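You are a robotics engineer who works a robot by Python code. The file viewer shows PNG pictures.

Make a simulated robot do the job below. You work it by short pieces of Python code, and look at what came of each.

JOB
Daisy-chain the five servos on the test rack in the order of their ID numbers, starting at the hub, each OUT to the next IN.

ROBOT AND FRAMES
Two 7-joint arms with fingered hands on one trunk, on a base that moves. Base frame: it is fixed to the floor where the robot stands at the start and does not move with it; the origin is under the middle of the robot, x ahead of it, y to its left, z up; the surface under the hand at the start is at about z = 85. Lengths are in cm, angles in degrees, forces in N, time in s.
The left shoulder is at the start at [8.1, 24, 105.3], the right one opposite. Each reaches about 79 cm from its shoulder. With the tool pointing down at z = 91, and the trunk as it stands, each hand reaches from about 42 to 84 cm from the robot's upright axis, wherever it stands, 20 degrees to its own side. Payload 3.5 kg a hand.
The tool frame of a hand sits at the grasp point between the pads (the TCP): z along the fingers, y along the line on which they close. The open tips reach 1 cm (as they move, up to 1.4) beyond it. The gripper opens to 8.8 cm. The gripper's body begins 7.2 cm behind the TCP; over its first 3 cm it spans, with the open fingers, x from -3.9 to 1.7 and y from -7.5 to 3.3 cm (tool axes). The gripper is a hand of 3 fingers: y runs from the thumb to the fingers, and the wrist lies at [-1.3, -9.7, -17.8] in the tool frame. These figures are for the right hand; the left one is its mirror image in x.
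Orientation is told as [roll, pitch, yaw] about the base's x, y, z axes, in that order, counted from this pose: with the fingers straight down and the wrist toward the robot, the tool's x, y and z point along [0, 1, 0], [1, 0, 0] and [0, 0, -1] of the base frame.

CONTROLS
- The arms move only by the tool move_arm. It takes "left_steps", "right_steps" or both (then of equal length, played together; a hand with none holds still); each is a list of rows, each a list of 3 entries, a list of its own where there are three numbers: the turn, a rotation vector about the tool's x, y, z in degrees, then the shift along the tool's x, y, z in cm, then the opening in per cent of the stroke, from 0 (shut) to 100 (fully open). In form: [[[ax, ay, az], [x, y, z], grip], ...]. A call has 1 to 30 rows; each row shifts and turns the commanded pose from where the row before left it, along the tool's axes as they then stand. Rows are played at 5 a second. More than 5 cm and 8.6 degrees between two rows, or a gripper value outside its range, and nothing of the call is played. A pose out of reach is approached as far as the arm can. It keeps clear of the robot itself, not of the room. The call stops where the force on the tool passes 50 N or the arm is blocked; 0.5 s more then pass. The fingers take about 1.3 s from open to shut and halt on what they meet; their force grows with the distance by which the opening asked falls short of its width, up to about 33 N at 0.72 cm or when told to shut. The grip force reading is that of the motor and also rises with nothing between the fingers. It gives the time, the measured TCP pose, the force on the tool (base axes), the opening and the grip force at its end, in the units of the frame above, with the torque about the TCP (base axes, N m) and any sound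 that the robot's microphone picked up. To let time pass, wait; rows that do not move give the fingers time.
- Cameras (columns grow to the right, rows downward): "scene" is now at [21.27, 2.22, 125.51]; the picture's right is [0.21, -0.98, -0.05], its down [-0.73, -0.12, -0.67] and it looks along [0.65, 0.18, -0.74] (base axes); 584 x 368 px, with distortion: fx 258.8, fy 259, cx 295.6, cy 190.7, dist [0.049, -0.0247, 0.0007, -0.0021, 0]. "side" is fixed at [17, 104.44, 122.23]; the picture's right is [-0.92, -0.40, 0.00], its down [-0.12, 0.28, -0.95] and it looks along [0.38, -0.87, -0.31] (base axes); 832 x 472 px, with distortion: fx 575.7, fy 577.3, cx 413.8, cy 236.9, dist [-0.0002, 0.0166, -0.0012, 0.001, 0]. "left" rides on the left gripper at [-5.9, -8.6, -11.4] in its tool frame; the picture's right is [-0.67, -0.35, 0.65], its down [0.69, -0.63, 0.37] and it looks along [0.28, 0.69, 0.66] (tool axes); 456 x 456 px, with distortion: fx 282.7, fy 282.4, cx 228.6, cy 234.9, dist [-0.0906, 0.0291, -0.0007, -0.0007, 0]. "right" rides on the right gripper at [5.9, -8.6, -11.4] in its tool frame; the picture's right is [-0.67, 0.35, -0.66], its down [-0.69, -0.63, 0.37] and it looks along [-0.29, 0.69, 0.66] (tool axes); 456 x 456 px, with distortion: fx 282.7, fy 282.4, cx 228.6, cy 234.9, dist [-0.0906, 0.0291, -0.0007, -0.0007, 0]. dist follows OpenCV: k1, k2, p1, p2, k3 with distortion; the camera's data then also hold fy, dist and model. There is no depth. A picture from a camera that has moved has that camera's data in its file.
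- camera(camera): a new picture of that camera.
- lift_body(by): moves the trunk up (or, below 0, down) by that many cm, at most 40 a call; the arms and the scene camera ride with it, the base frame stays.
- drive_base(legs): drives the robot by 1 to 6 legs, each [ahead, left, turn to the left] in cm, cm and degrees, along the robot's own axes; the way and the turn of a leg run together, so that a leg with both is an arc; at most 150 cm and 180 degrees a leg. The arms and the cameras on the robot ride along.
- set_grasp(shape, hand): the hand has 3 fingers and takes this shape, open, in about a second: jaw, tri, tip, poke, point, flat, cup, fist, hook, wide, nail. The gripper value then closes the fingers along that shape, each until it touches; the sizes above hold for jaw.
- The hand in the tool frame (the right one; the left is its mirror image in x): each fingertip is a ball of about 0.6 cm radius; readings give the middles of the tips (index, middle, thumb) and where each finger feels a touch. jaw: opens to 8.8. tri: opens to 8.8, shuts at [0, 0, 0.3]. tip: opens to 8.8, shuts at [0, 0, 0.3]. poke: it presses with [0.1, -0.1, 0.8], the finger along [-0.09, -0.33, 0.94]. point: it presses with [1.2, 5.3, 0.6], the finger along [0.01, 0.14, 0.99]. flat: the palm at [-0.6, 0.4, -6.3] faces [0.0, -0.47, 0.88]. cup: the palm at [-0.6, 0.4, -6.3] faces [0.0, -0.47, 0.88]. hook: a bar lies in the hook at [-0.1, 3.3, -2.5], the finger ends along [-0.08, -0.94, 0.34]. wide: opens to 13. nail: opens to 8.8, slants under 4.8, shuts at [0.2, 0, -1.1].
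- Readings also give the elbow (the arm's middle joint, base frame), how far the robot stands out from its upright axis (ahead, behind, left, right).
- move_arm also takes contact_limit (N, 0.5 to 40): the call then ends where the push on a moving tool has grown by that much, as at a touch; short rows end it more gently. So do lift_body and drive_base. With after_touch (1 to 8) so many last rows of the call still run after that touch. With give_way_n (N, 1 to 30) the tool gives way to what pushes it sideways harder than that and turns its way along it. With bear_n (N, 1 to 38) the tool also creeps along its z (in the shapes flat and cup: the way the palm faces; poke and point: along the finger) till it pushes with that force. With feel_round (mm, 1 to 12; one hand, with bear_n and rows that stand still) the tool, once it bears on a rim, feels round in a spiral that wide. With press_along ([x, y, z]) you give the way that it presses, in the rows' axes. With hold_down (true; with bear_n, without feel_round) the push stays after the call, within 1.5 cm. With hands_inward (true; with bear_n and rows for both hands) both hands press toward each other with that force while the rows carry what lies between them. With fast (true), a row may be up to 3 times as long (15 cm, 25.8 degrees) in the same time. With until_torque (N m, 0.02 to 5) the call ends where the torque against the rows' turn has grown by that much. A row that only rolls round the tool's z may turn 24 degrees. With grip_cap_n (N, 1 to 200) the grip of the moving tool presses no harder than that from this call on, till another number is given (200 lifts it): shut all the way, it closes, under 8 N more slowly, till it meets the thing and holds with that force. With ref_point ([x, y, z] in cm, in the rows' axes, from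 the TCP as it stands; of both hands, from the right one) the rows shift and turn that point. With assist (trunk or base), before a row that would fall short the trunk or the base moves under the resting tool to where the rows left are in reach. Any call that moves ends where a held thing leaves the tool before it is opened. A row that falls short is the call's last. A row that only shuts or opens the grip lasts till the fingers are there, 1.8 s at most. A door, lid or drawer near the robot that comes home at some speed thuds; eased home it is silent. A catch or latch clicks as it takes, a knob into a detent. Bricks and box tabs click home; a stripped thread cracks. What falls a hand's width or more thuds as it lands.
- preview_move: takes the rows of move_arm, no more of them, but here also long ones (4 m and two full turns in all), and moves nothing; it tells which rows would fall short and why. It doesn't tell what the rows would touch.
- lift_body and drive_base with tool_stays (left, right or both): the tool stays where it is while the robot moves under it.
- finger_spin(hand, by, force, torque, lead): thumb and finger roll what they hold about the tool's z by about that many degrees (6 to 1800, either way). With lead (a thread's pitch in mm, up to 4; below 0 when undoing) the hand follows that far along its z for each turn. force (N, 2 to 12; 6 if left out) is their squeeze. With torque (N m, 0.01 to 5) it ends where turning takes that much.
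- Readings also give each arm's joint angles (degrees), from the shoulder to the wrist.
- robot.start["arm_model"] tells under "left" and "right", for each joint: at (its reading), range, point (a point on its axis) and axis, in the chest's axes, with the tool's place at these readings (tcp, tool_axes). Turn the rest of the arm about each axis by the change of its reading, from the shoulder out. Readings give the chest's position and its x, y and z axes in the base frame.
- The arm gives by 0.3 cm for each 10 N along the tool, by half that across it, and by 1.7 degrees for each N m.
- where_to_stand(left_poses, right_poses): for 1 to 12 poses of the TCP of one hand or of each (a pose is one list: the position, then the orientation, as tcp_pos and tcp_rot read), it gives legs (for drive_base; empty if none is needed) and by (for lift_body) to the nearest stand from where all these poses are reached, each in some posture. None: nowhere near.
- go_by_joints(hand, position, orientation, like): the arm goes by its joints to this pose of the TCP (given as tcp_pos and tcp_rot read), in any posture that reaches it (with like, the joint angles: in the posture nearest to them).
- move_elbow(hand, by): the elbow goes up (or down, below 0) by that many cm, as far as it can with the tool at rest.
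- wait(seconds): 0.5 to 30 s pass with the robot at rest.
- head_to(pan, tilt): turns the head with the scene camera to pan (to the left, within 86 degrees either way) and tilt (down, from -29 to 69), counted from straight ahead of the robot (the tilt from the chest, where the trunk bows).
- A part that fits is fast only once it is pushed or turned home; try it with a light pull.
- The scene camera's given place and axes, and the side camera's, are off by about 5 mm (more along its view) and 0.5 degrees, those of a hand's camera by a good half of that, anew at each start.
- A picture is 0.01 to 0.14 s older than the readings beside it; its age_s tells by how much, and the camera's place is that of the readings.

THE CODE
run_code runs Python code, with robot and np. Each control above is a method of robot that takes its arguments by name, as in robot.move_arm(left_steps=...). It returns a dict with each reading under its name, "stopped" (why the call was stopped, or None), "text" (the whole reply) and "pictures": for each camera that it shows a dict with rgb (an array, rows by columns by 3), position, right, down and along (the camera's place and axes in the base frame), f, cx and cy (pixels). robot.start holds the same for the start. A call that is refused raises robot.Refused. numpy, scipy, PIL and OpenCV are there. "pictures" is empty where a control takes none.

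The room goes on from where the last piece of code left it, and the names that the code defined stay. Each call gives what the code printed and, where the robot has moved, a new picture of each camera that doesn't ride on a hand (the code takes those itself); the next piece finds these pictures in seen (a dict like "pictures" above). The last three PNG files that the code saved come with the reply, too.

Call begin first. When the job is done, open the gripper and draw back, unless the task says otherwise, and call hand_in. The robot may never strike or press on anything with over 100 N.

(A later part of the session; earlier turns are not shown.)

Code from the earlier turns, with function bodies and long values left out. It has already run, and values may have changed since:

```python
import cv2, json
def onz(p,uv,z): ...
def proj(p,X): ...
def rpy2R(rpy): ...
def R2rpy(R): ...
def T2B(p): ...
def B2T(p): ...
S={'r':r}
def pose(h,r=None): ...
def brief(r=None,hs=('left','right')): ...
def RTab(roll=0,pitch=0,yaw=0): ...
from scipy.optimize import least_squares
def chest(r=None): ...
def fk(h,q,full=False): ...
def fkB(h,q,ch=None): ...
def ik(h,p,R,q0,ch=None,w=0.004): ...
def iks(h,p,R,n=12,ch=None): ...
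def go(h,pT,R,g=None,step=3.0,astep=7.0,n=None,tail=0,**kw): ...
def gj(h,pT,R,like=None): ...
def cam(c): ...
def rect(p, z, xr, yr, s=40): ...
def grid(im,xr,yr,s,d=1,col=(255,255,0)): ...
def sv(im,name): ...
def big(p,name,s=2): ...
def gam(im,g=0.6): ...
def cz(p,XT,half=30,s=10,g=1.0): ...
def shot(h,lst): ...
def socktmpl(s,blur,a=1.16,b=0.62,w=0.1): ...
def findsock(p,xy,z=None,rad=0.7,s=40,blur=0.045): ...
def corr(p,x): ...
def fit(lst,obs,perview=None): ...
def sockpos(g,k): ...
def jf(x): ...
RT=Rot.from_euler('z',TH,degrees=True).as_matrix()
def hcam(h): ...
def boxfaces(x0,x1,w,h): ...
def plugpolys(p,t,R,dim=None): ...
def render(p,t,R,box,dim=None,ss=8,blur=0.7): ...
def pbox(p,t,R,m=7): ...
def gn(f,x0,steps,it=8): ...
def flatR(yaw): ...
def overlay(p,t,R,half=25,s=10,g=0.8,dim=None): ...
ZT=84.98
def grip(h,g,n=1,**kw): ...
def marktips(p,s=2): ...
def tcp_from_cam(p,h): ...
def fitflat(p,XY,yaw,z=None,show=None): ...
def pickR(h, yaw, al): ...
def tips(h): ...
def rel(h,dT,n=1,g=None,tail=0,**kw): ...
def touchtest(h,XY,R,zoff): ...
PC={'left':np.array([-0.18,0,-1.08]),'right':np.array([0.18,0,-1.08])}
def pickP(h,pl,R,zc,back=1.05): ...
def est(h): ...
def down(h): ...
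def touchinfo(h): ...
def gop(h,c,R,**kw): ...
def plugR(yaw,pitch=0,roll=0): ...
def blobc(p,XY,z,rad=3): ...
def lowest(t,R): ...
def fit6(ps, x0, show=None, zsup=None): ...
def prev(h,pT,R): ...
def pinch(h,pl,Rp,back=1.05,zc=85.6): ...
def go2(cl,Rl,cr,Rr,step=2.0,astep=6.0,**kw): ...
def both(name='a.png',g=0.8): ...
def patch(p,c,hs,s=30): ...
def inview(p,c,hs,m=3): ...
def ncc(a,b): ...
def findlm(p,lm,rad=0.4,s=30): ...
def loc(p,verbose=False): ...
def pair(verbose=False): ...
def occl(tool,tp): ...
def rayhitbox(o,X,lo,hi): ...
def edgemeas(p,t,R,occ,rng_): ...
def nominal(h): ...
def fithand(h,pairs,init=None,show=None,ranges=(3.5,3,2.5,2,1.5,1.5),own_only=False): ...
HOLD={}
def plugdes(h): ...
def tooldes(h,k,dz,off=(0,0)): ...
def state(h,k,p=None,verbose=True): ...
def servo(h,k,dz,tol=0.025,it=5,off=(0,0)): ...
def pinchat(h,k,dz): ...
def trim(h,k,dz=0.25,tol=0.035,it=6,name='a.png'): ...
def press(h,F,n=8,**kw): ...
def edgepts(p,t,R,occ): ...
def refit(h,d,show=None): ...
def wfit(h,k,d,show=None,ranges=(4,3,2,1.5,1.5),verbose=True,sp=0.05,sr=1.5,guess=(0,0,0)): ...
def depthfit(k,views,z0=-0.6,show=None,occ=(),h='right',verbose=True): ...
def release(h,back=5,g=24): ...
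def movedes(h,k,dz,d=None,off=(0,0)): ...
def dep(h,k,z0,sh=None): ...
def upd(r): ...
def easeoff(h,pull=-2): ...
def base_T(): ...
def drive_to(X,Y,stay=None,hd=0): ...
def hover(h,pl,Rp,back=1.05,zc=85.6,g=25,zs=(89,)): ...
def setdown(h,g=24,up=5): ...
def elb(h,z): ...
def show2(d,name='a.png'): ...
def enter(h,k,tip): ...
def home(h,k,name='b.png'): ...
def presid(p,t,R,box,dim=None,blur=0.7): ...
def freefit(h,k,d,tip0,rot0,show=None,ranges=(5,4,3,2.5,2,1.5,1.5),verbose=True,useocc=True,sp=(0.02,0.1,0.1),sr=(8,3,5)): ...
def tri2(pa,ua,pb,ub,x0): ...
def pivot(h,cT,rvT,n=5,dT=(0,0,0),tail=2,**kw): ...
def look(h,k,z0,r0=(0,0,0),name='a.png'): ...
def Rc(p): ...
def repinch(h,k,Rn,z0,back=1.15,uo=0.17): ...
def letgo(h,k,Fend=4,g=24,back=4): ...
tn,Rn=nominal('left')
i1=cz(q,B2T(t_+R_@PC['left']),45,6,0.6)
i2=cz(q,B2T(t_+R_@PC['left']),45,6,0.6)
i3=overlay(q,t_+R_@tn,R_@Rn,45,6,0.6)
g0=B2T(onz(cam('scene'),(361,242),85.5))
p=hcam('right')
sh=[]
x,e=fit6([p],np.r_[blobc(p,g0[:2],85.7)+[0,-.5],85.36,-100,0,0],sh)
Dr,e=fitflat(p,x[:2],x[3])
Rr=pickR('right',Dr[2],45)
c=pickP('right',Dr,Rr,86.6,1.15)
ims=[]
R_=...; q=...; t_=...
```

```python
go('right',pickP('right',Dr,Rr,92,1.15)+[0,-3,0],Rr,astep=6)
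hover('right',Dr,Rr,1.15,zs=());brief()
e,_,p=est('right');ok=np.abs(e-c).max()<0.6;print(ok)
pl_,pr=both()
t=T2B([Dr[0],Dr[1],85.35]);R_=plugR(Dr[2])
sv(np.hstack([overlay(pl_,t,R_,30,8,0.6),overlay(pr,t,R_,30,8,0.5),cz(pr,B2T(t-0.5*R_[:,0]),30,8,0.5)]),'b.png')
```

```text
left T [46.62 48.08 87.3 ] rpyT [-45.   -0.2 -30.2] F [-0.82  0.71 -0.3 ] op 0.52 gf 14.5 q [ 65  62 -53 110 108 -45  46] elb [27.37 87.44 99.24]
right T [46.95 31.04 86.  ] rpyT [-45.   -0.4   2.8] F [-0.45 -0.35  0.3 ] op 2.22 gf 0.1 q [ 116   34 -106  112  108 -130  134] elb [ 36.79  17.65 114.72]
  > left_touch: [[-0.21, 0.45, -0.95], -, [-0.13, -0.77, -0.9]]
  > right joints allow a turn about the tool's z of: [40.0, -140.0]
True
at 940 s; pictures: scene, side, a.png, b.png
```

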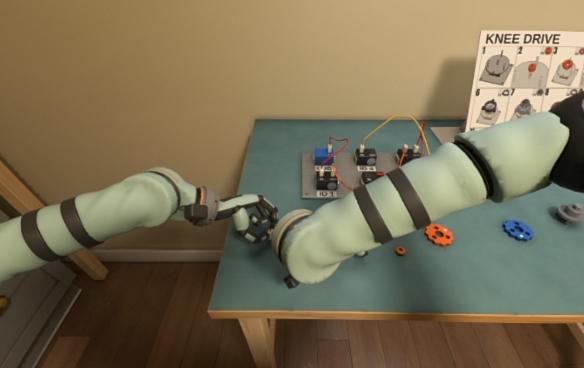

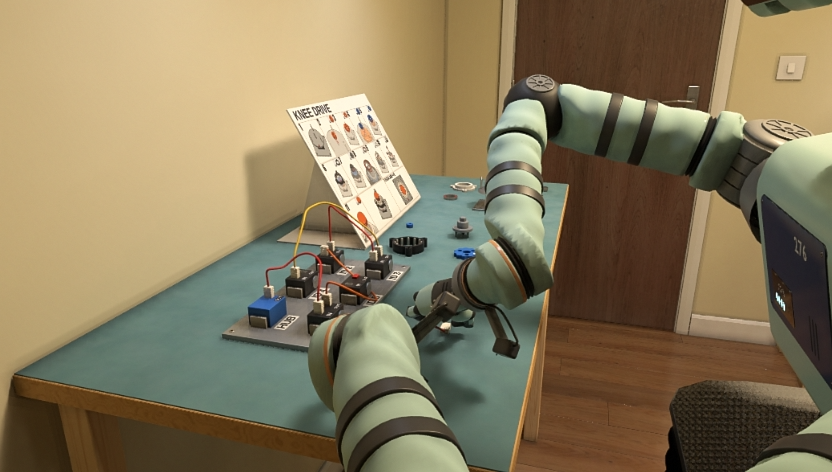

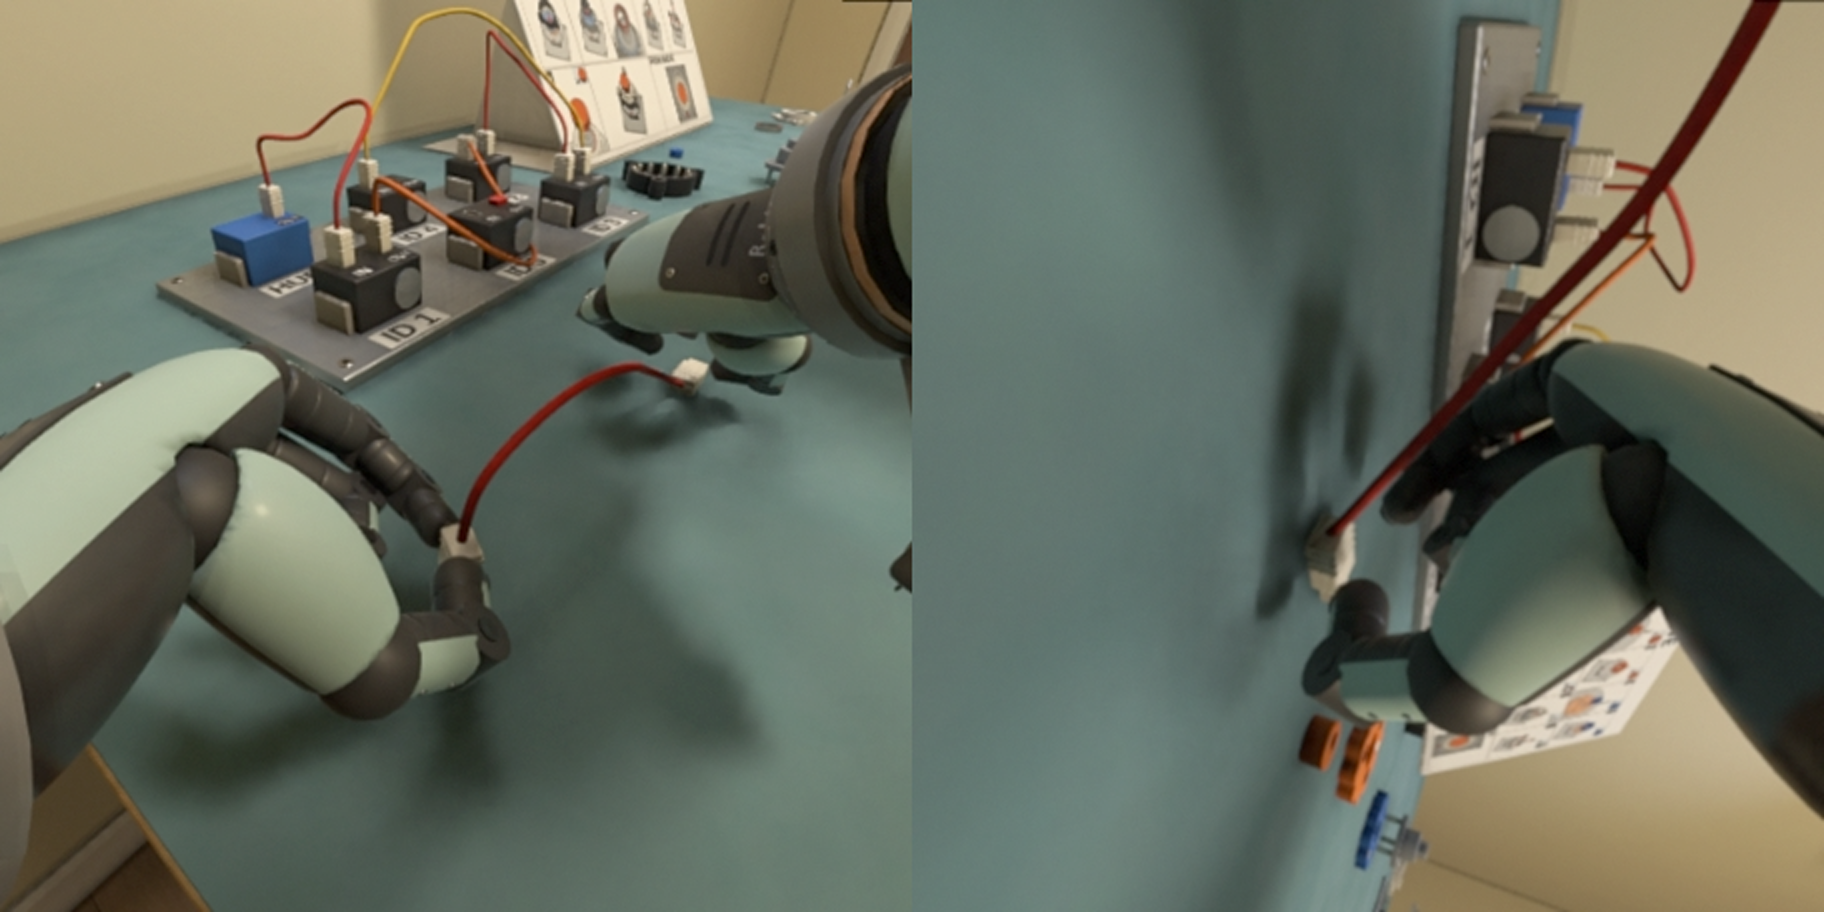

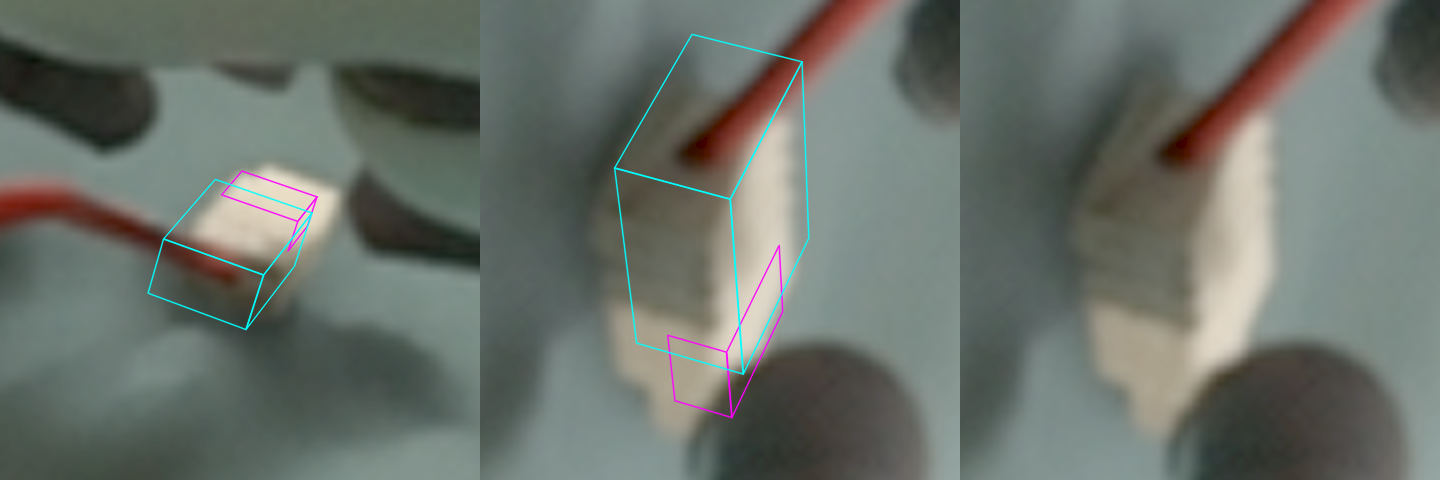

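```python
sh=[]
for p in (pl_,pr):
    x,e=fit6([p],np.r_[Dr[0]-0.35,Dr[1],85.36,Dr[2],0,0],sh);print(x,e)
x,e=fit6([pr,pl_],np.r_[Dr[0]-0.35,Dr[1],85.36,Dr[2],0,0],sh);print(x,e)
sv(np.hstack(sh),'b.png');print(tips('right'));e_,_,_=est('right');print(e_,c)
```

```text
[ 46.67  30.79  85.4  -84.24   3.84  -4.36] 17.2
[ 46.43  31.11  85.41 -86.01   1.49   0.09] 23.0
[ 46.3   31.41  85.46 -82.99   3.58  -0.25   0.32  -0.18   0.19] 21.2
[[48.55 32.02 86.66]
 [46.38 33.25 89.39]
 [45.03 32.02 86.68]]
[46.81 31.07 85.99] [46.84 31.17 85.96]
at 940 s; pictures: b.png
```

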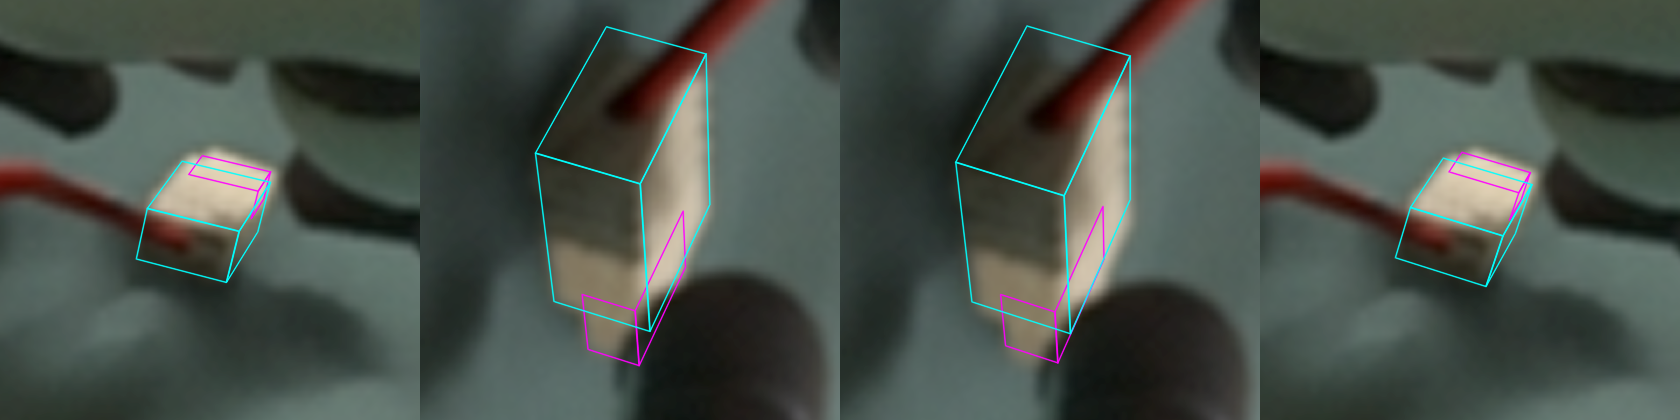

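```python
def efit(views,x0,show=None,occ=(),ranges=(4,3,2.5,2,1.5,1.5),sg=0.1):
    x=np.r_[x0,np.zeros(3)].astype(float)
    def wp(x,i): return T2B(x[:3]+(x[6:9] if i else 0)),plugR(*x[3:6])
    for rg_ in ranges:
        M=[edgemeas(p,*wp(x,i),occ,rg_) for i,p in enumerate(views)]
        def f(x):
            o=np.concatenate([((proj(p,m[0]@wp(x,i)[1].T+wp(x,i)[0])-m[1])*m[2]).sum(1)*m[3]/0.35 for i,(p,m) in enumerate(zip(views,M)) if m]);o=np.sign(o)*np.sqrt(2*(np.sqrt(1+o*o)-1))
            return np.concatenate([o,x[6:]/sg*2,[(lowest(*wp(x,0))-ZT)/0.03],x[4:6]/3])
        s=least_squares(f,x,x_scale=[.03]*3+[1]*3+[.03]*3);x=s.x
    if show is not None: show+=[overlay(p,*wp(x,i),30,7,0.55) for i,p in enumerate(views)]
    print(x,'cost %.1f'%s.cost,[len(m[0]) for m in M]);return x
sh=[];pl2=loc(pl_,True)
oc=occl(pr['tcp'],np.array(S['r']['right_fingertips']))
for x0 in ([46.4,30.9,85.37,-92,0,0],[46.3,30.8,85.37,-98,0,0]):
    x=efit([pr,pl2],x0,sh,oc)
sv(np.hstack(sh),'b.png')
```

```text
loc 2 [-0.13  0.03 -0.01 -0.01 -0.04 -0.01] rms px 0.04
[ 46.67  30.75  85.3  -87.52   0.16   0.04   0.1   -0.03   0.06] cost 93.2 [89, 83]
[ 46.67  30.75  85.3  -87.52   0.15   0.04   0.1   -0.03   0.06] cost 93.3 [89, 83]
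at 940 s; pictures: b.png
```

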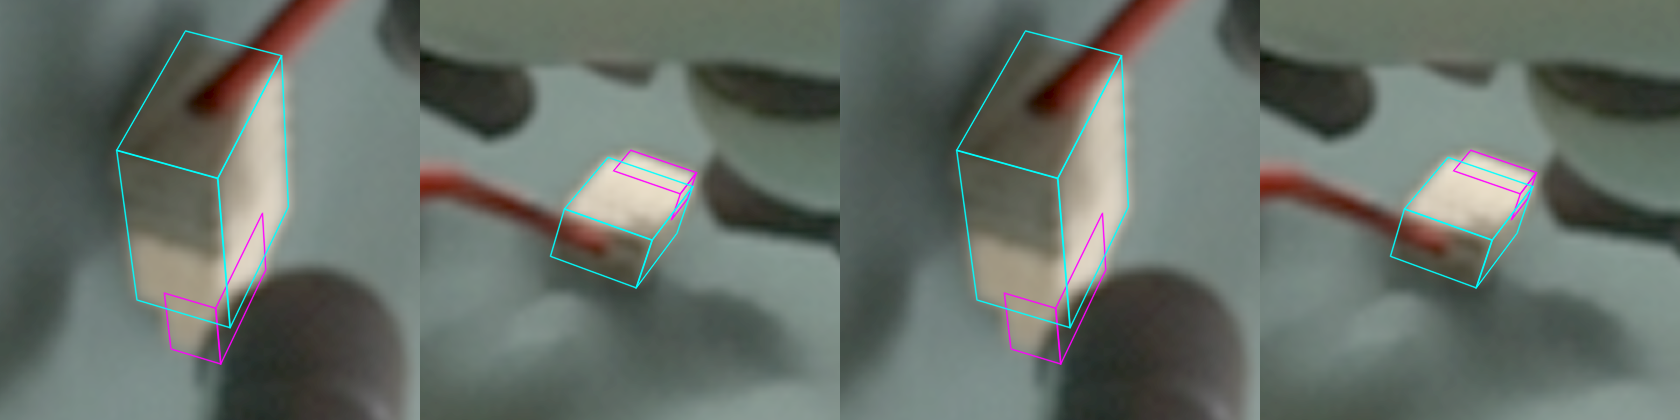

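```python
Dr=np.array([46.70,30.78,-87.6])
a=pinch('right',Dr,Rr,1.15);sv(a,'c.png');brief()
```

```text
corr [-0.12 -0.03 -0.02]
touched True off [0.04 0.07 0.06] [85.6  85.59]
['right_touch: [-, -, [0.57, -1.4, -0.51]]'] [[0.17, 1.76, -1.01], [-0.82, -0.33, -3.9], [0.24, -1.75, -1.1]] 2.22 0.0 [ 0.04 -0.51 -0.1 ]
['right_touch: [[0.27, 0.53, -0.87], -, [0.25, -0.8, -1.1]]'] [[0.33, 0.85, -1.02], [-0.68, -0.31, -4.59], [0.24, -1.33, -1.17]] 0.82 2.8 [ 0.09 -0.11  1.4 ]
['right_touch: [[0.26, 0.39, -1.02], -, [0.23, -0.75, -1.18]]'] [[0.33, 0.85, -1.02], [-0.68, -0.31, -4.59], [0.24, -1.33, -1.17]] 0.81 3.1 [0.43 0.25 0.4 ]
['right_touch: [[0.13, 0.42, -0.78], -, [-0.01, -0.81, -0.86]]'] [[0.3, 0.88, -1.0], [-0.73, -0.27, -4.85], [0.14, -1.17, -1.12]] 0.63 8.1 [ 0.5  -0.06 -0.6 ]
left T [46.62 48.07 87.31] rpyT [-45.   -0.2 -30.2] F [ 0.05 -0.41  0.7 ] op 0.49 gf 14.8 q [ 65  62 -53 110 108 -45  46] elb [27.24 87.33 99.26]
right T [46.83 31.06 85.97] rpyT [-45.   -0.5   2.7] F [ 0.5  -0.06 -0.6 ] op 0.63 gf 8.1 q [ 116   34 -105  112  108 -131  134] elb [ 36.95  17.48 114.68]
  > left_touch: [[-0.15, 0.36, -0.91], -, [-0.18, -0.81, -1.02]]
  > right_touch: [[0.13, 0.42, -0.78], -, [-0.01, -0.81, -0.86]]
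  > right joints allow a turn about the tool's z of: [40.0, -140.0]
at 948 s; pictures: scene, side, c.png
```

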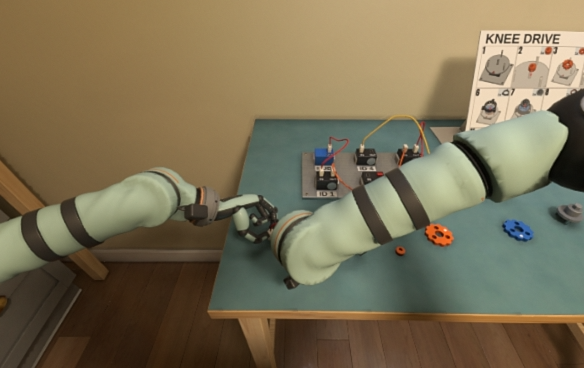

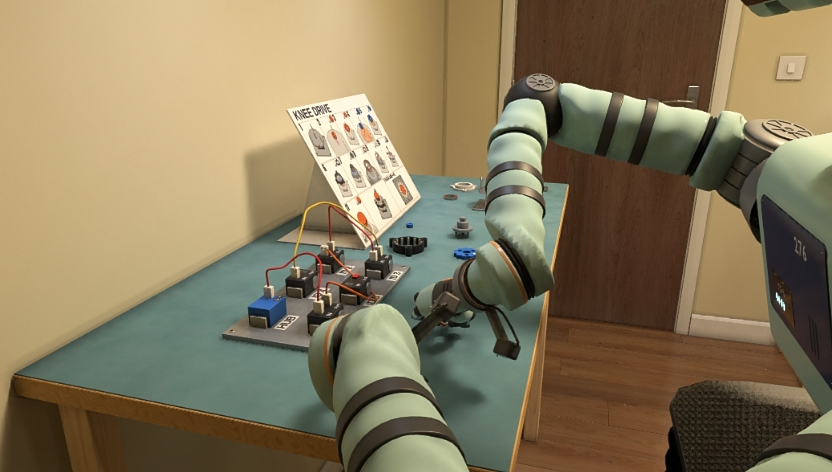

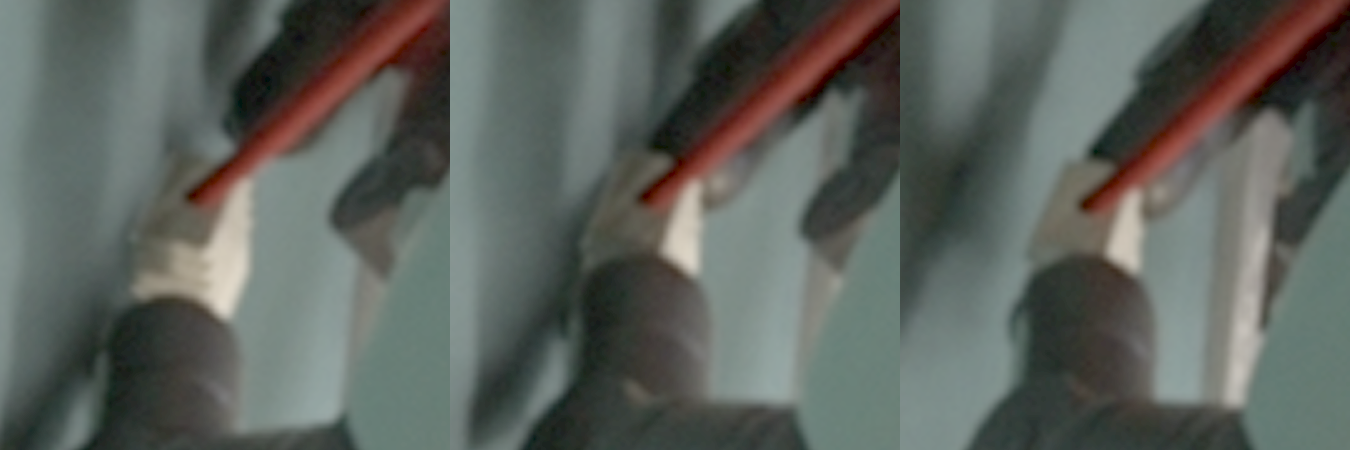

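```python
grip('left',0,2,grip_cap_n=20)
go2([47.1,48.2,89.5],RTab(-45,0,-25),[46.7,33.7,89.5],RTab(0,0,0))
go2([48,46,96],RTab(-45),[48,36,96],RTab(45));touchinfo('left');touchinfo('right')
drive_to(-1,26);brief()
drive_to(3,25.5,'both');elb('left',106);elb('right',108);brief()
go2([55,32,95],RTab(-45),[55,24,94.5],RTab(45));d0=pair(True);show2(d0)
```

```text
['left_touch: [[-0.43, 0.46, -0.92], -, [-0.23, -0.83, -1.05]]'] [[-0.32, 0.62, -1.09], [0.66, -0.27, -4.97], [-0.28, -1.28, -1.11]] 0.55 8.9 [-0.95  0.42  0.1 ]
['right_touch: [[0.16, 0.41, -1.02], -, [0.21, -0.84, -1.1]]'] [[0.3, 0.88, -1.0], [-0.73, -0.27, -4.85], [0.14, -1.2, -1.13]] 0.61 9.4 [0.66 1.23 0.1 ]
base (array([-0.73, 25.96]), np.float64(0.5020960592015449)) None
left T [50.32 28.91 95.1 ] rpyT [-44.9  -0.1   0. ] F [0.22 0.17 0.5 ] op 0.55 gf 9.0 q [ 75  61 -52 126  68 -65 121] elb [ 31.73  69.23 102.48]
right T [50.2  19.86 95.1 ] rpyT [44.9  0.4 -0.2] F [-0.56 -0.43  0.4 ] op 0.61 gf 8.4 q [ 79  72 -59 129  68 -53 120] elb [ 29.57 -20.27 106.82]
  > left_touch: [[-0.46, 0.36, -1.05], -, [-0.26, -0.77, -1.0]]
  > right_touch: [[0.24, 0.38, -1.04], -, [0.28, -0.84, -1.07]]
base (array([ 2.8 , 25.34]), np.float64(0.3020960592015447)) None
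left elbow [ 34.49  70.46 105.93] [ 80.  68. -60. 135.  63. -62. 131.] None
right elbow [ 32.69 -21.16 107.61] [ 80.  74. -61. 137.  64. -57. 129.] None
left T [50.19 28.8  95.08] rpyT [-44.9  -0.1   0. ] F [-0.35 -0.36 -0.6 ] op 0.55 gf 8.9 q [ 81  68 -60 135  63 -62 131] elb [ 34.49  70.46 105.93]
right T [50.14 19.83 95.08] rpyT [45.   0.4 -0.3] F [-0.1   0.01 -0.2 ] op 0.61 gf 9.3 q [ 80  74 -61 137  64 -57 129] elb [ 32.69 -21.16 107.61]
  > left_touch: [[-0.4, 0.43, -1.1], -, [-0.32, -0.71, -1.06]]
  > right_touch: [[0.21, 0.38, -1.01], -, [0.23, -0.86, -1.09]]
loc 4 [-0.02 -0.06  0.01 -0.02 -0.    0.05] rms px 0.06
loc 3 [ 0.03 -0.06  0.    0.01 -0.   -0.02] rms px 0.05
at 962 s; pictures: scene, side, a.png
```

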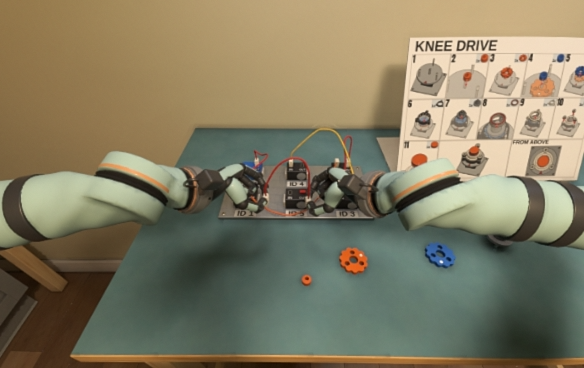

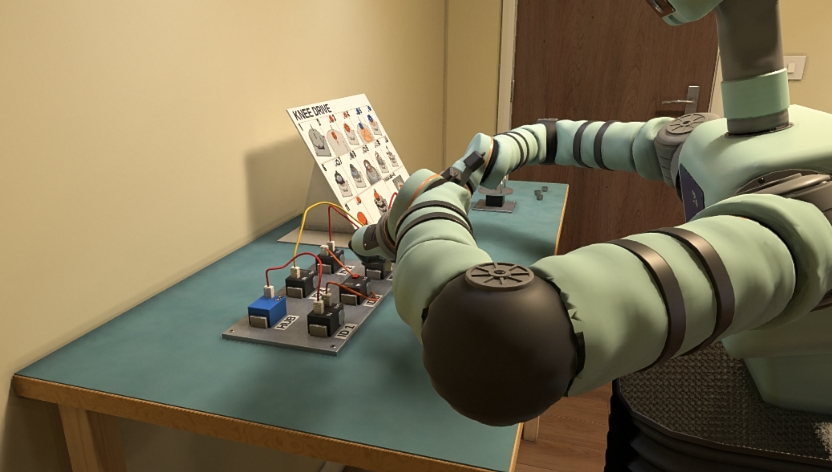

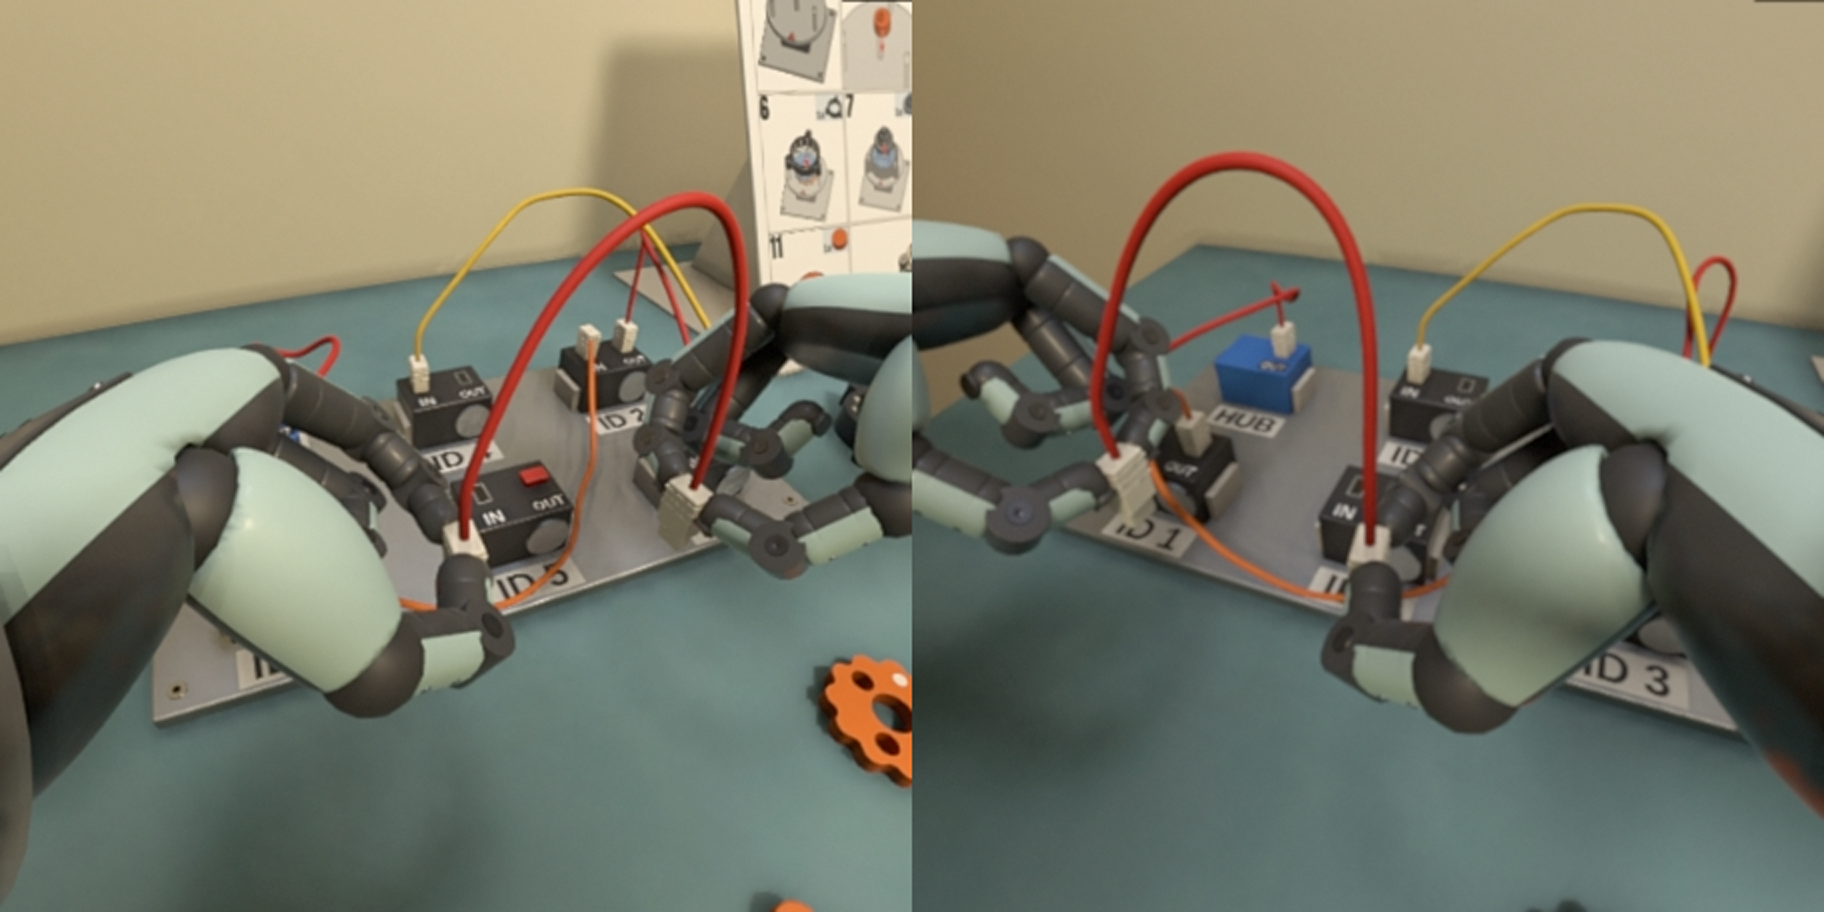

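```python
go2([60,31.5,95.5],RTab(-45),[61,24.5,94],RTab(45),step=1.2);d1=pair(True)
go2([61.5,31.5,95.5],RTab(-45),[65,24.8,93],RTab(45),step=1.0);d2=pair(True)
go2([64,31,96],RTab(-45),[63,24.5,93.5],RTab(45),step=1.0);d3=pair(True)
rows=[]
for h in('left','right'):
    sh=[];HOLD[h]=fithand(h,[d0,d1,d2,d3],show=sh);rows.append(np.hstack(sh))
sv(np.vstack(rows),'b.png');show2(d2)
```

```text
loc 10 [ 0.1   0.12 -0.04 -0.06 -0.01 -0.01] rms px 0.06
loc 9 [ 0.04 -0.01  0.07 -0.02  0.06  0.  ] rms px 0.05
loc 13 [-0.05  0.    0.07 -0.06 -0.03 -0.01] rms px 0.05
loc 10 [-0.03 -0.04  0.   -0.06  0.01 -0.  ] rms px 0.08
loc 10 [-0.05  0.08 -0.06 -0.11 -0.   -0.  ] rms px 0.07
loc 8 [-0.02 -0.02 -0.03  0.   -0.03 -0.02] rms px 0.07
left in hand: tip [0.99 0.04 0.57] rot vs nominal (about n,w,u) [ 6.43 -2.48 -1.6 ] pinch in plug [-1.38  0.34  0.32] res 0.33 shifts [ 0.02 -0.01  0.01  0.   -0.01  0.    0.   -0.   -0.    0.    0.    0.  ]
right in hand: tip [-0.97 -0.07  0.51] rot vs nominal (about n,w,u) [-7.35 -1.15  0.08] pinch in plug [-1.26 -0.13  0.32] res 0.24 shifts [-0.02 -0.02 -0.03 -0.01 -0.02 -0.   -0.   -0.   -0.    0.    0.04 -0.01]
at 967 s; pictures: scene, side, a.png
```

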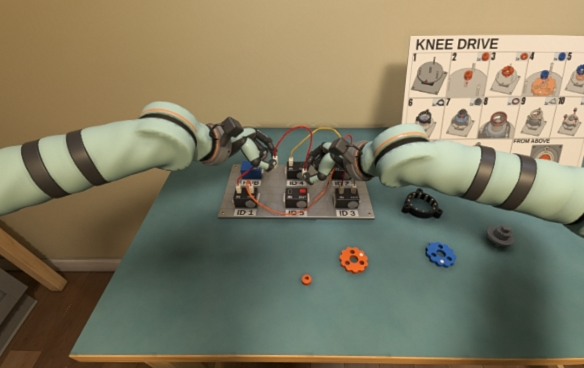

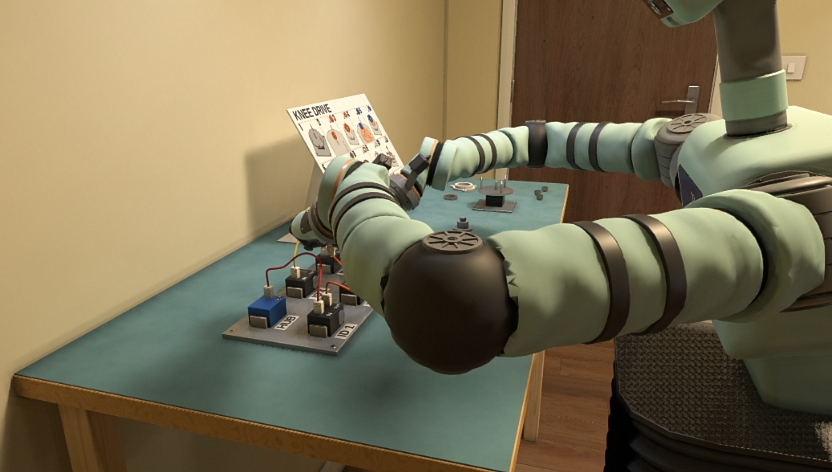

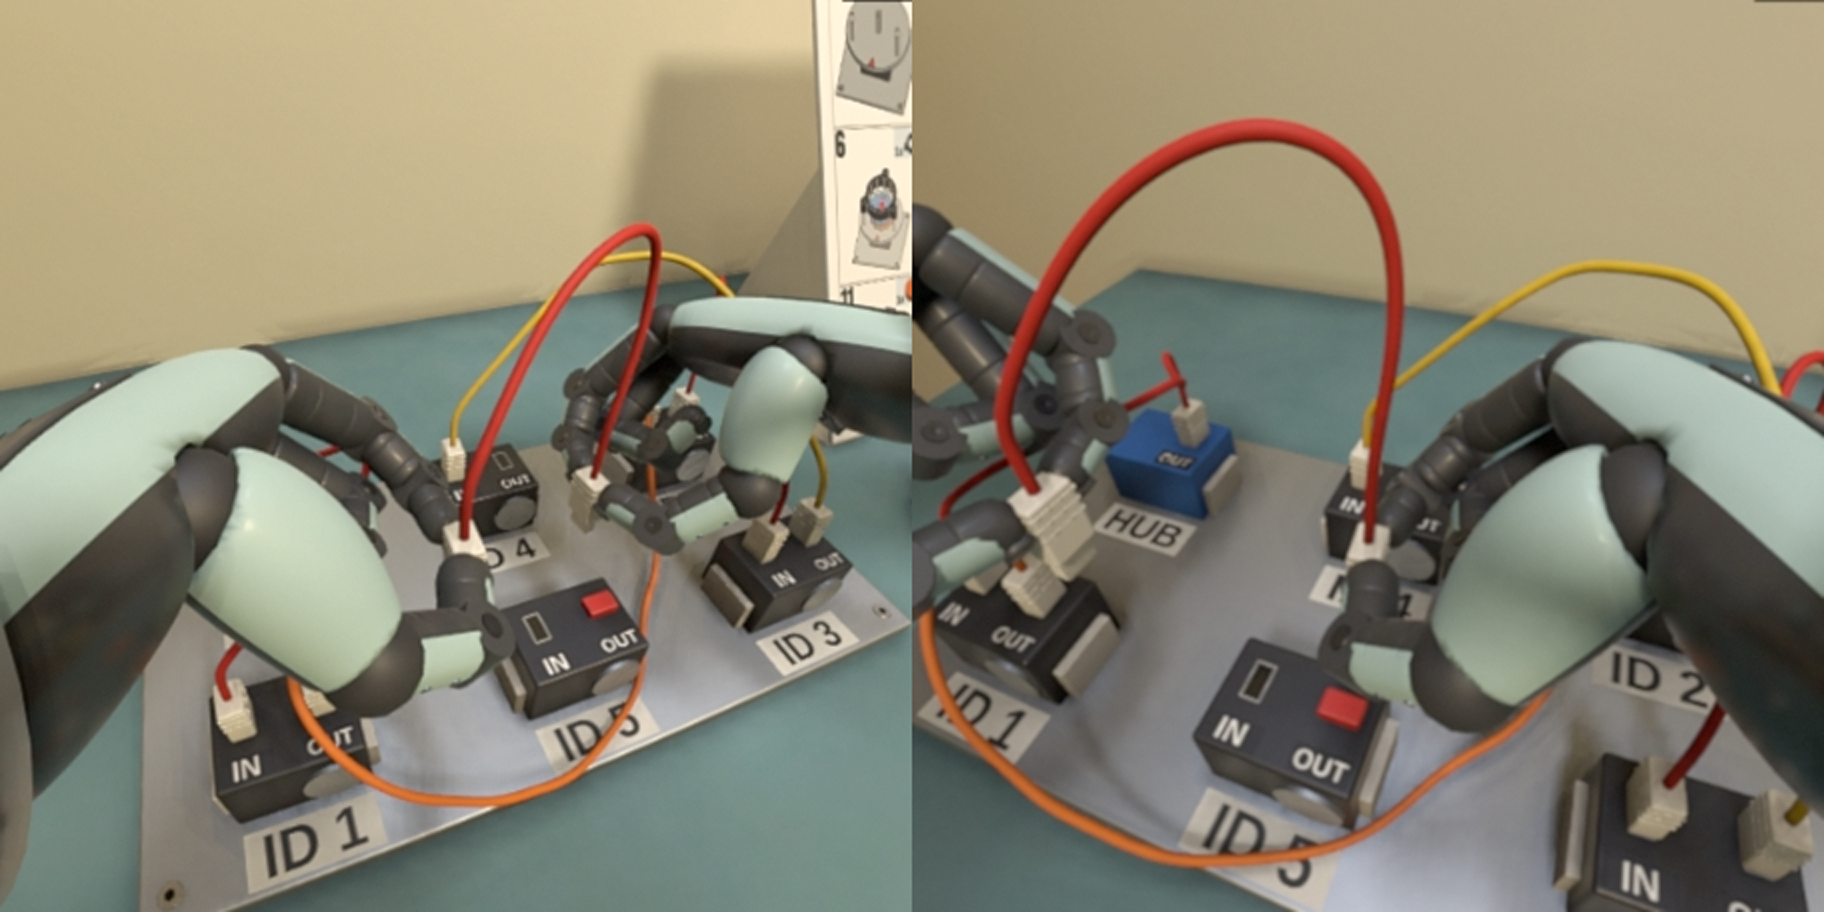

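```python
sv(cv2.resize(np.vstack(rows),None,fx=0.9,fy=0.9),'c.png')
print(pinchat('right','4_o',0.35)[0],R2rpy(RT.T@pinchat('right','4_o',0.35)[1]),pinchat('left','5_i',0.35)[0],R2rpy(RT.T@pinchat('left','5_i',0.35)[1]))
```

```text
[71.67 24.79 90.94] [46.14  0.15 -7.35] [62.61 28.17 90.99] [-47.38   1.73   6.39]
at 967 s; pictures: c.png
```

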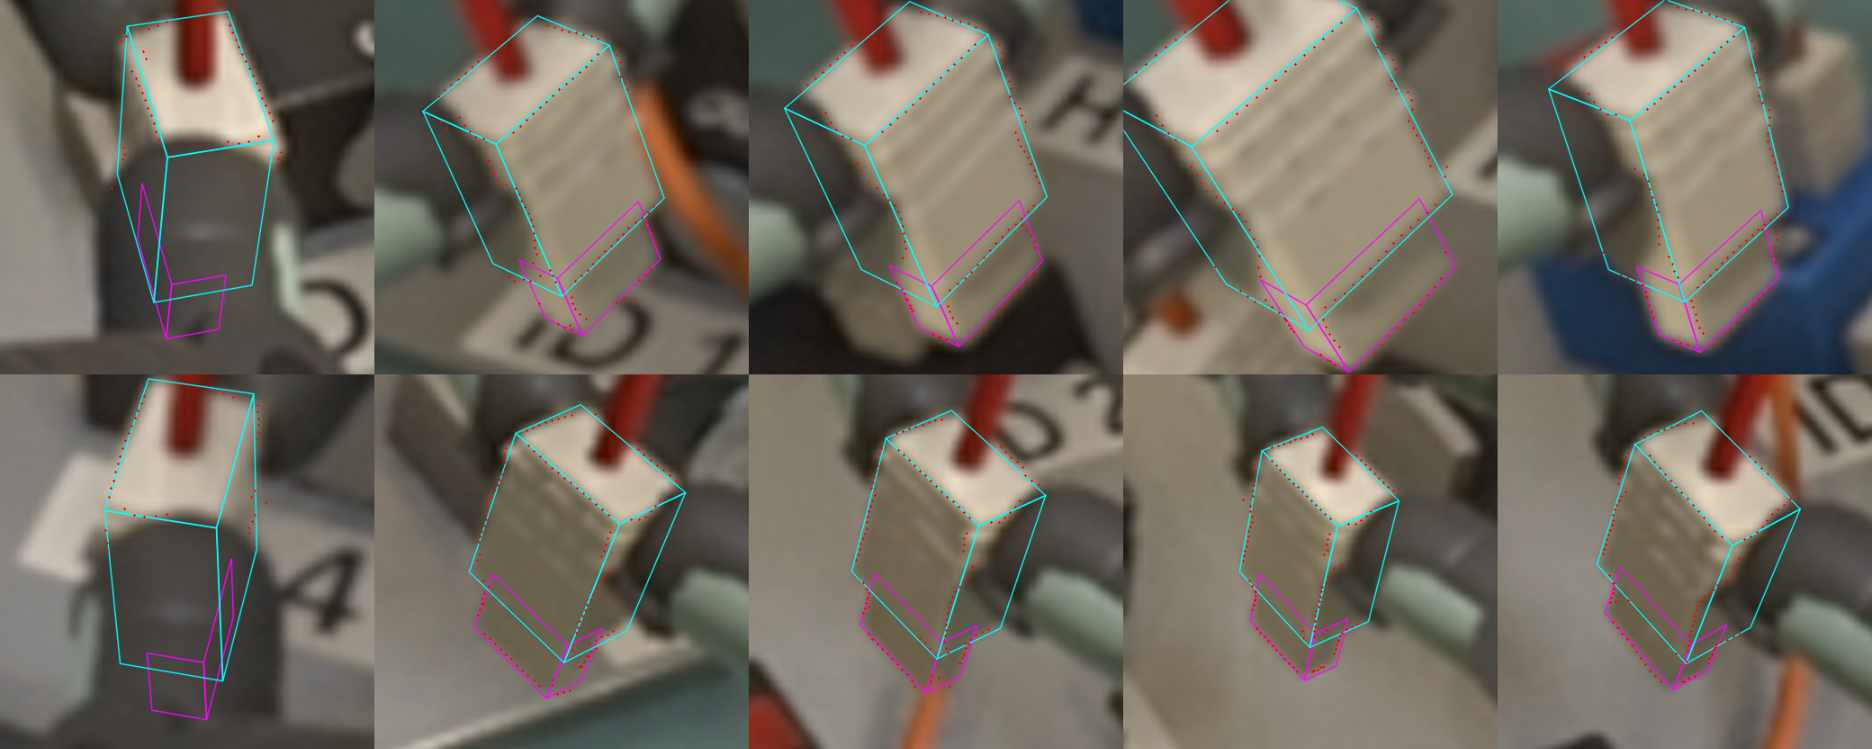

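```python
cr_,Rr=pinchat('right','4_o',0.8)
go2([62,31.5,95.5],RTab(-45),[66,24.8,92.4],Rr,step=0.8)
r=gop('right',[69,24.8,91.5],Rr,step=0.5,contact_limit=3);print(r['stopped'])
r=gop('right',cr_,Rr,step=0.5,contact_limit=3);print(r['stopped'])
d=pair(True);show2(d);print(B2T(S['r']['right_mean force']));sh=[];tip,rot=wfit('right','4_o',d,sh);sv(np.hstack(sh),'b.png');brief()
```

```text
None
None
loc 13 [ 0.03  0.04 -0.03 -0.14 -0.01  0.01] rms px 0.07
loc 8 [-0.04  0.01 -0.17  0.   -0.12 -0.06] rms px 0.06
[-0.45 -0.02 -0.19]
  wfit tip [-0.003, 0.115, 0.875] rot [ 2.82  0.55 -4.53] nlm 8 13 x [-0.02  0.03 -0.01  4.46  2.6  -0.59  0.01  0.    0.01] npts [55, 66]
left T [62.09 31.13 94.59] rpyT [-44.8   0.1  -0.1] F [-0.15  0.42  0.6 ] op 0.52 gf 9.1 q [ 84  64 -64 108  76 -46 102] elb [ 36.04  68.24 106.57]
right T [71.75 25.47 90.66] rpyT [46.4  0.2 -7.4] F [-0.19  0.12  0.4 ] op 0.62 gf 8.7 q [ 87  44 -67  82  67 -43 104] elb [ 41.    -9.09 103.24]
  > left_touch: [[-0.33, 0.37, -0.99], -, [-0.22, -0.86, -1.13]]
  > right_touch: [[0.25, 0.39, -1.0], -, [0.18, -0.77, -1.07]]
at 973 s; pictures: scene, side, a.png, b.png
```

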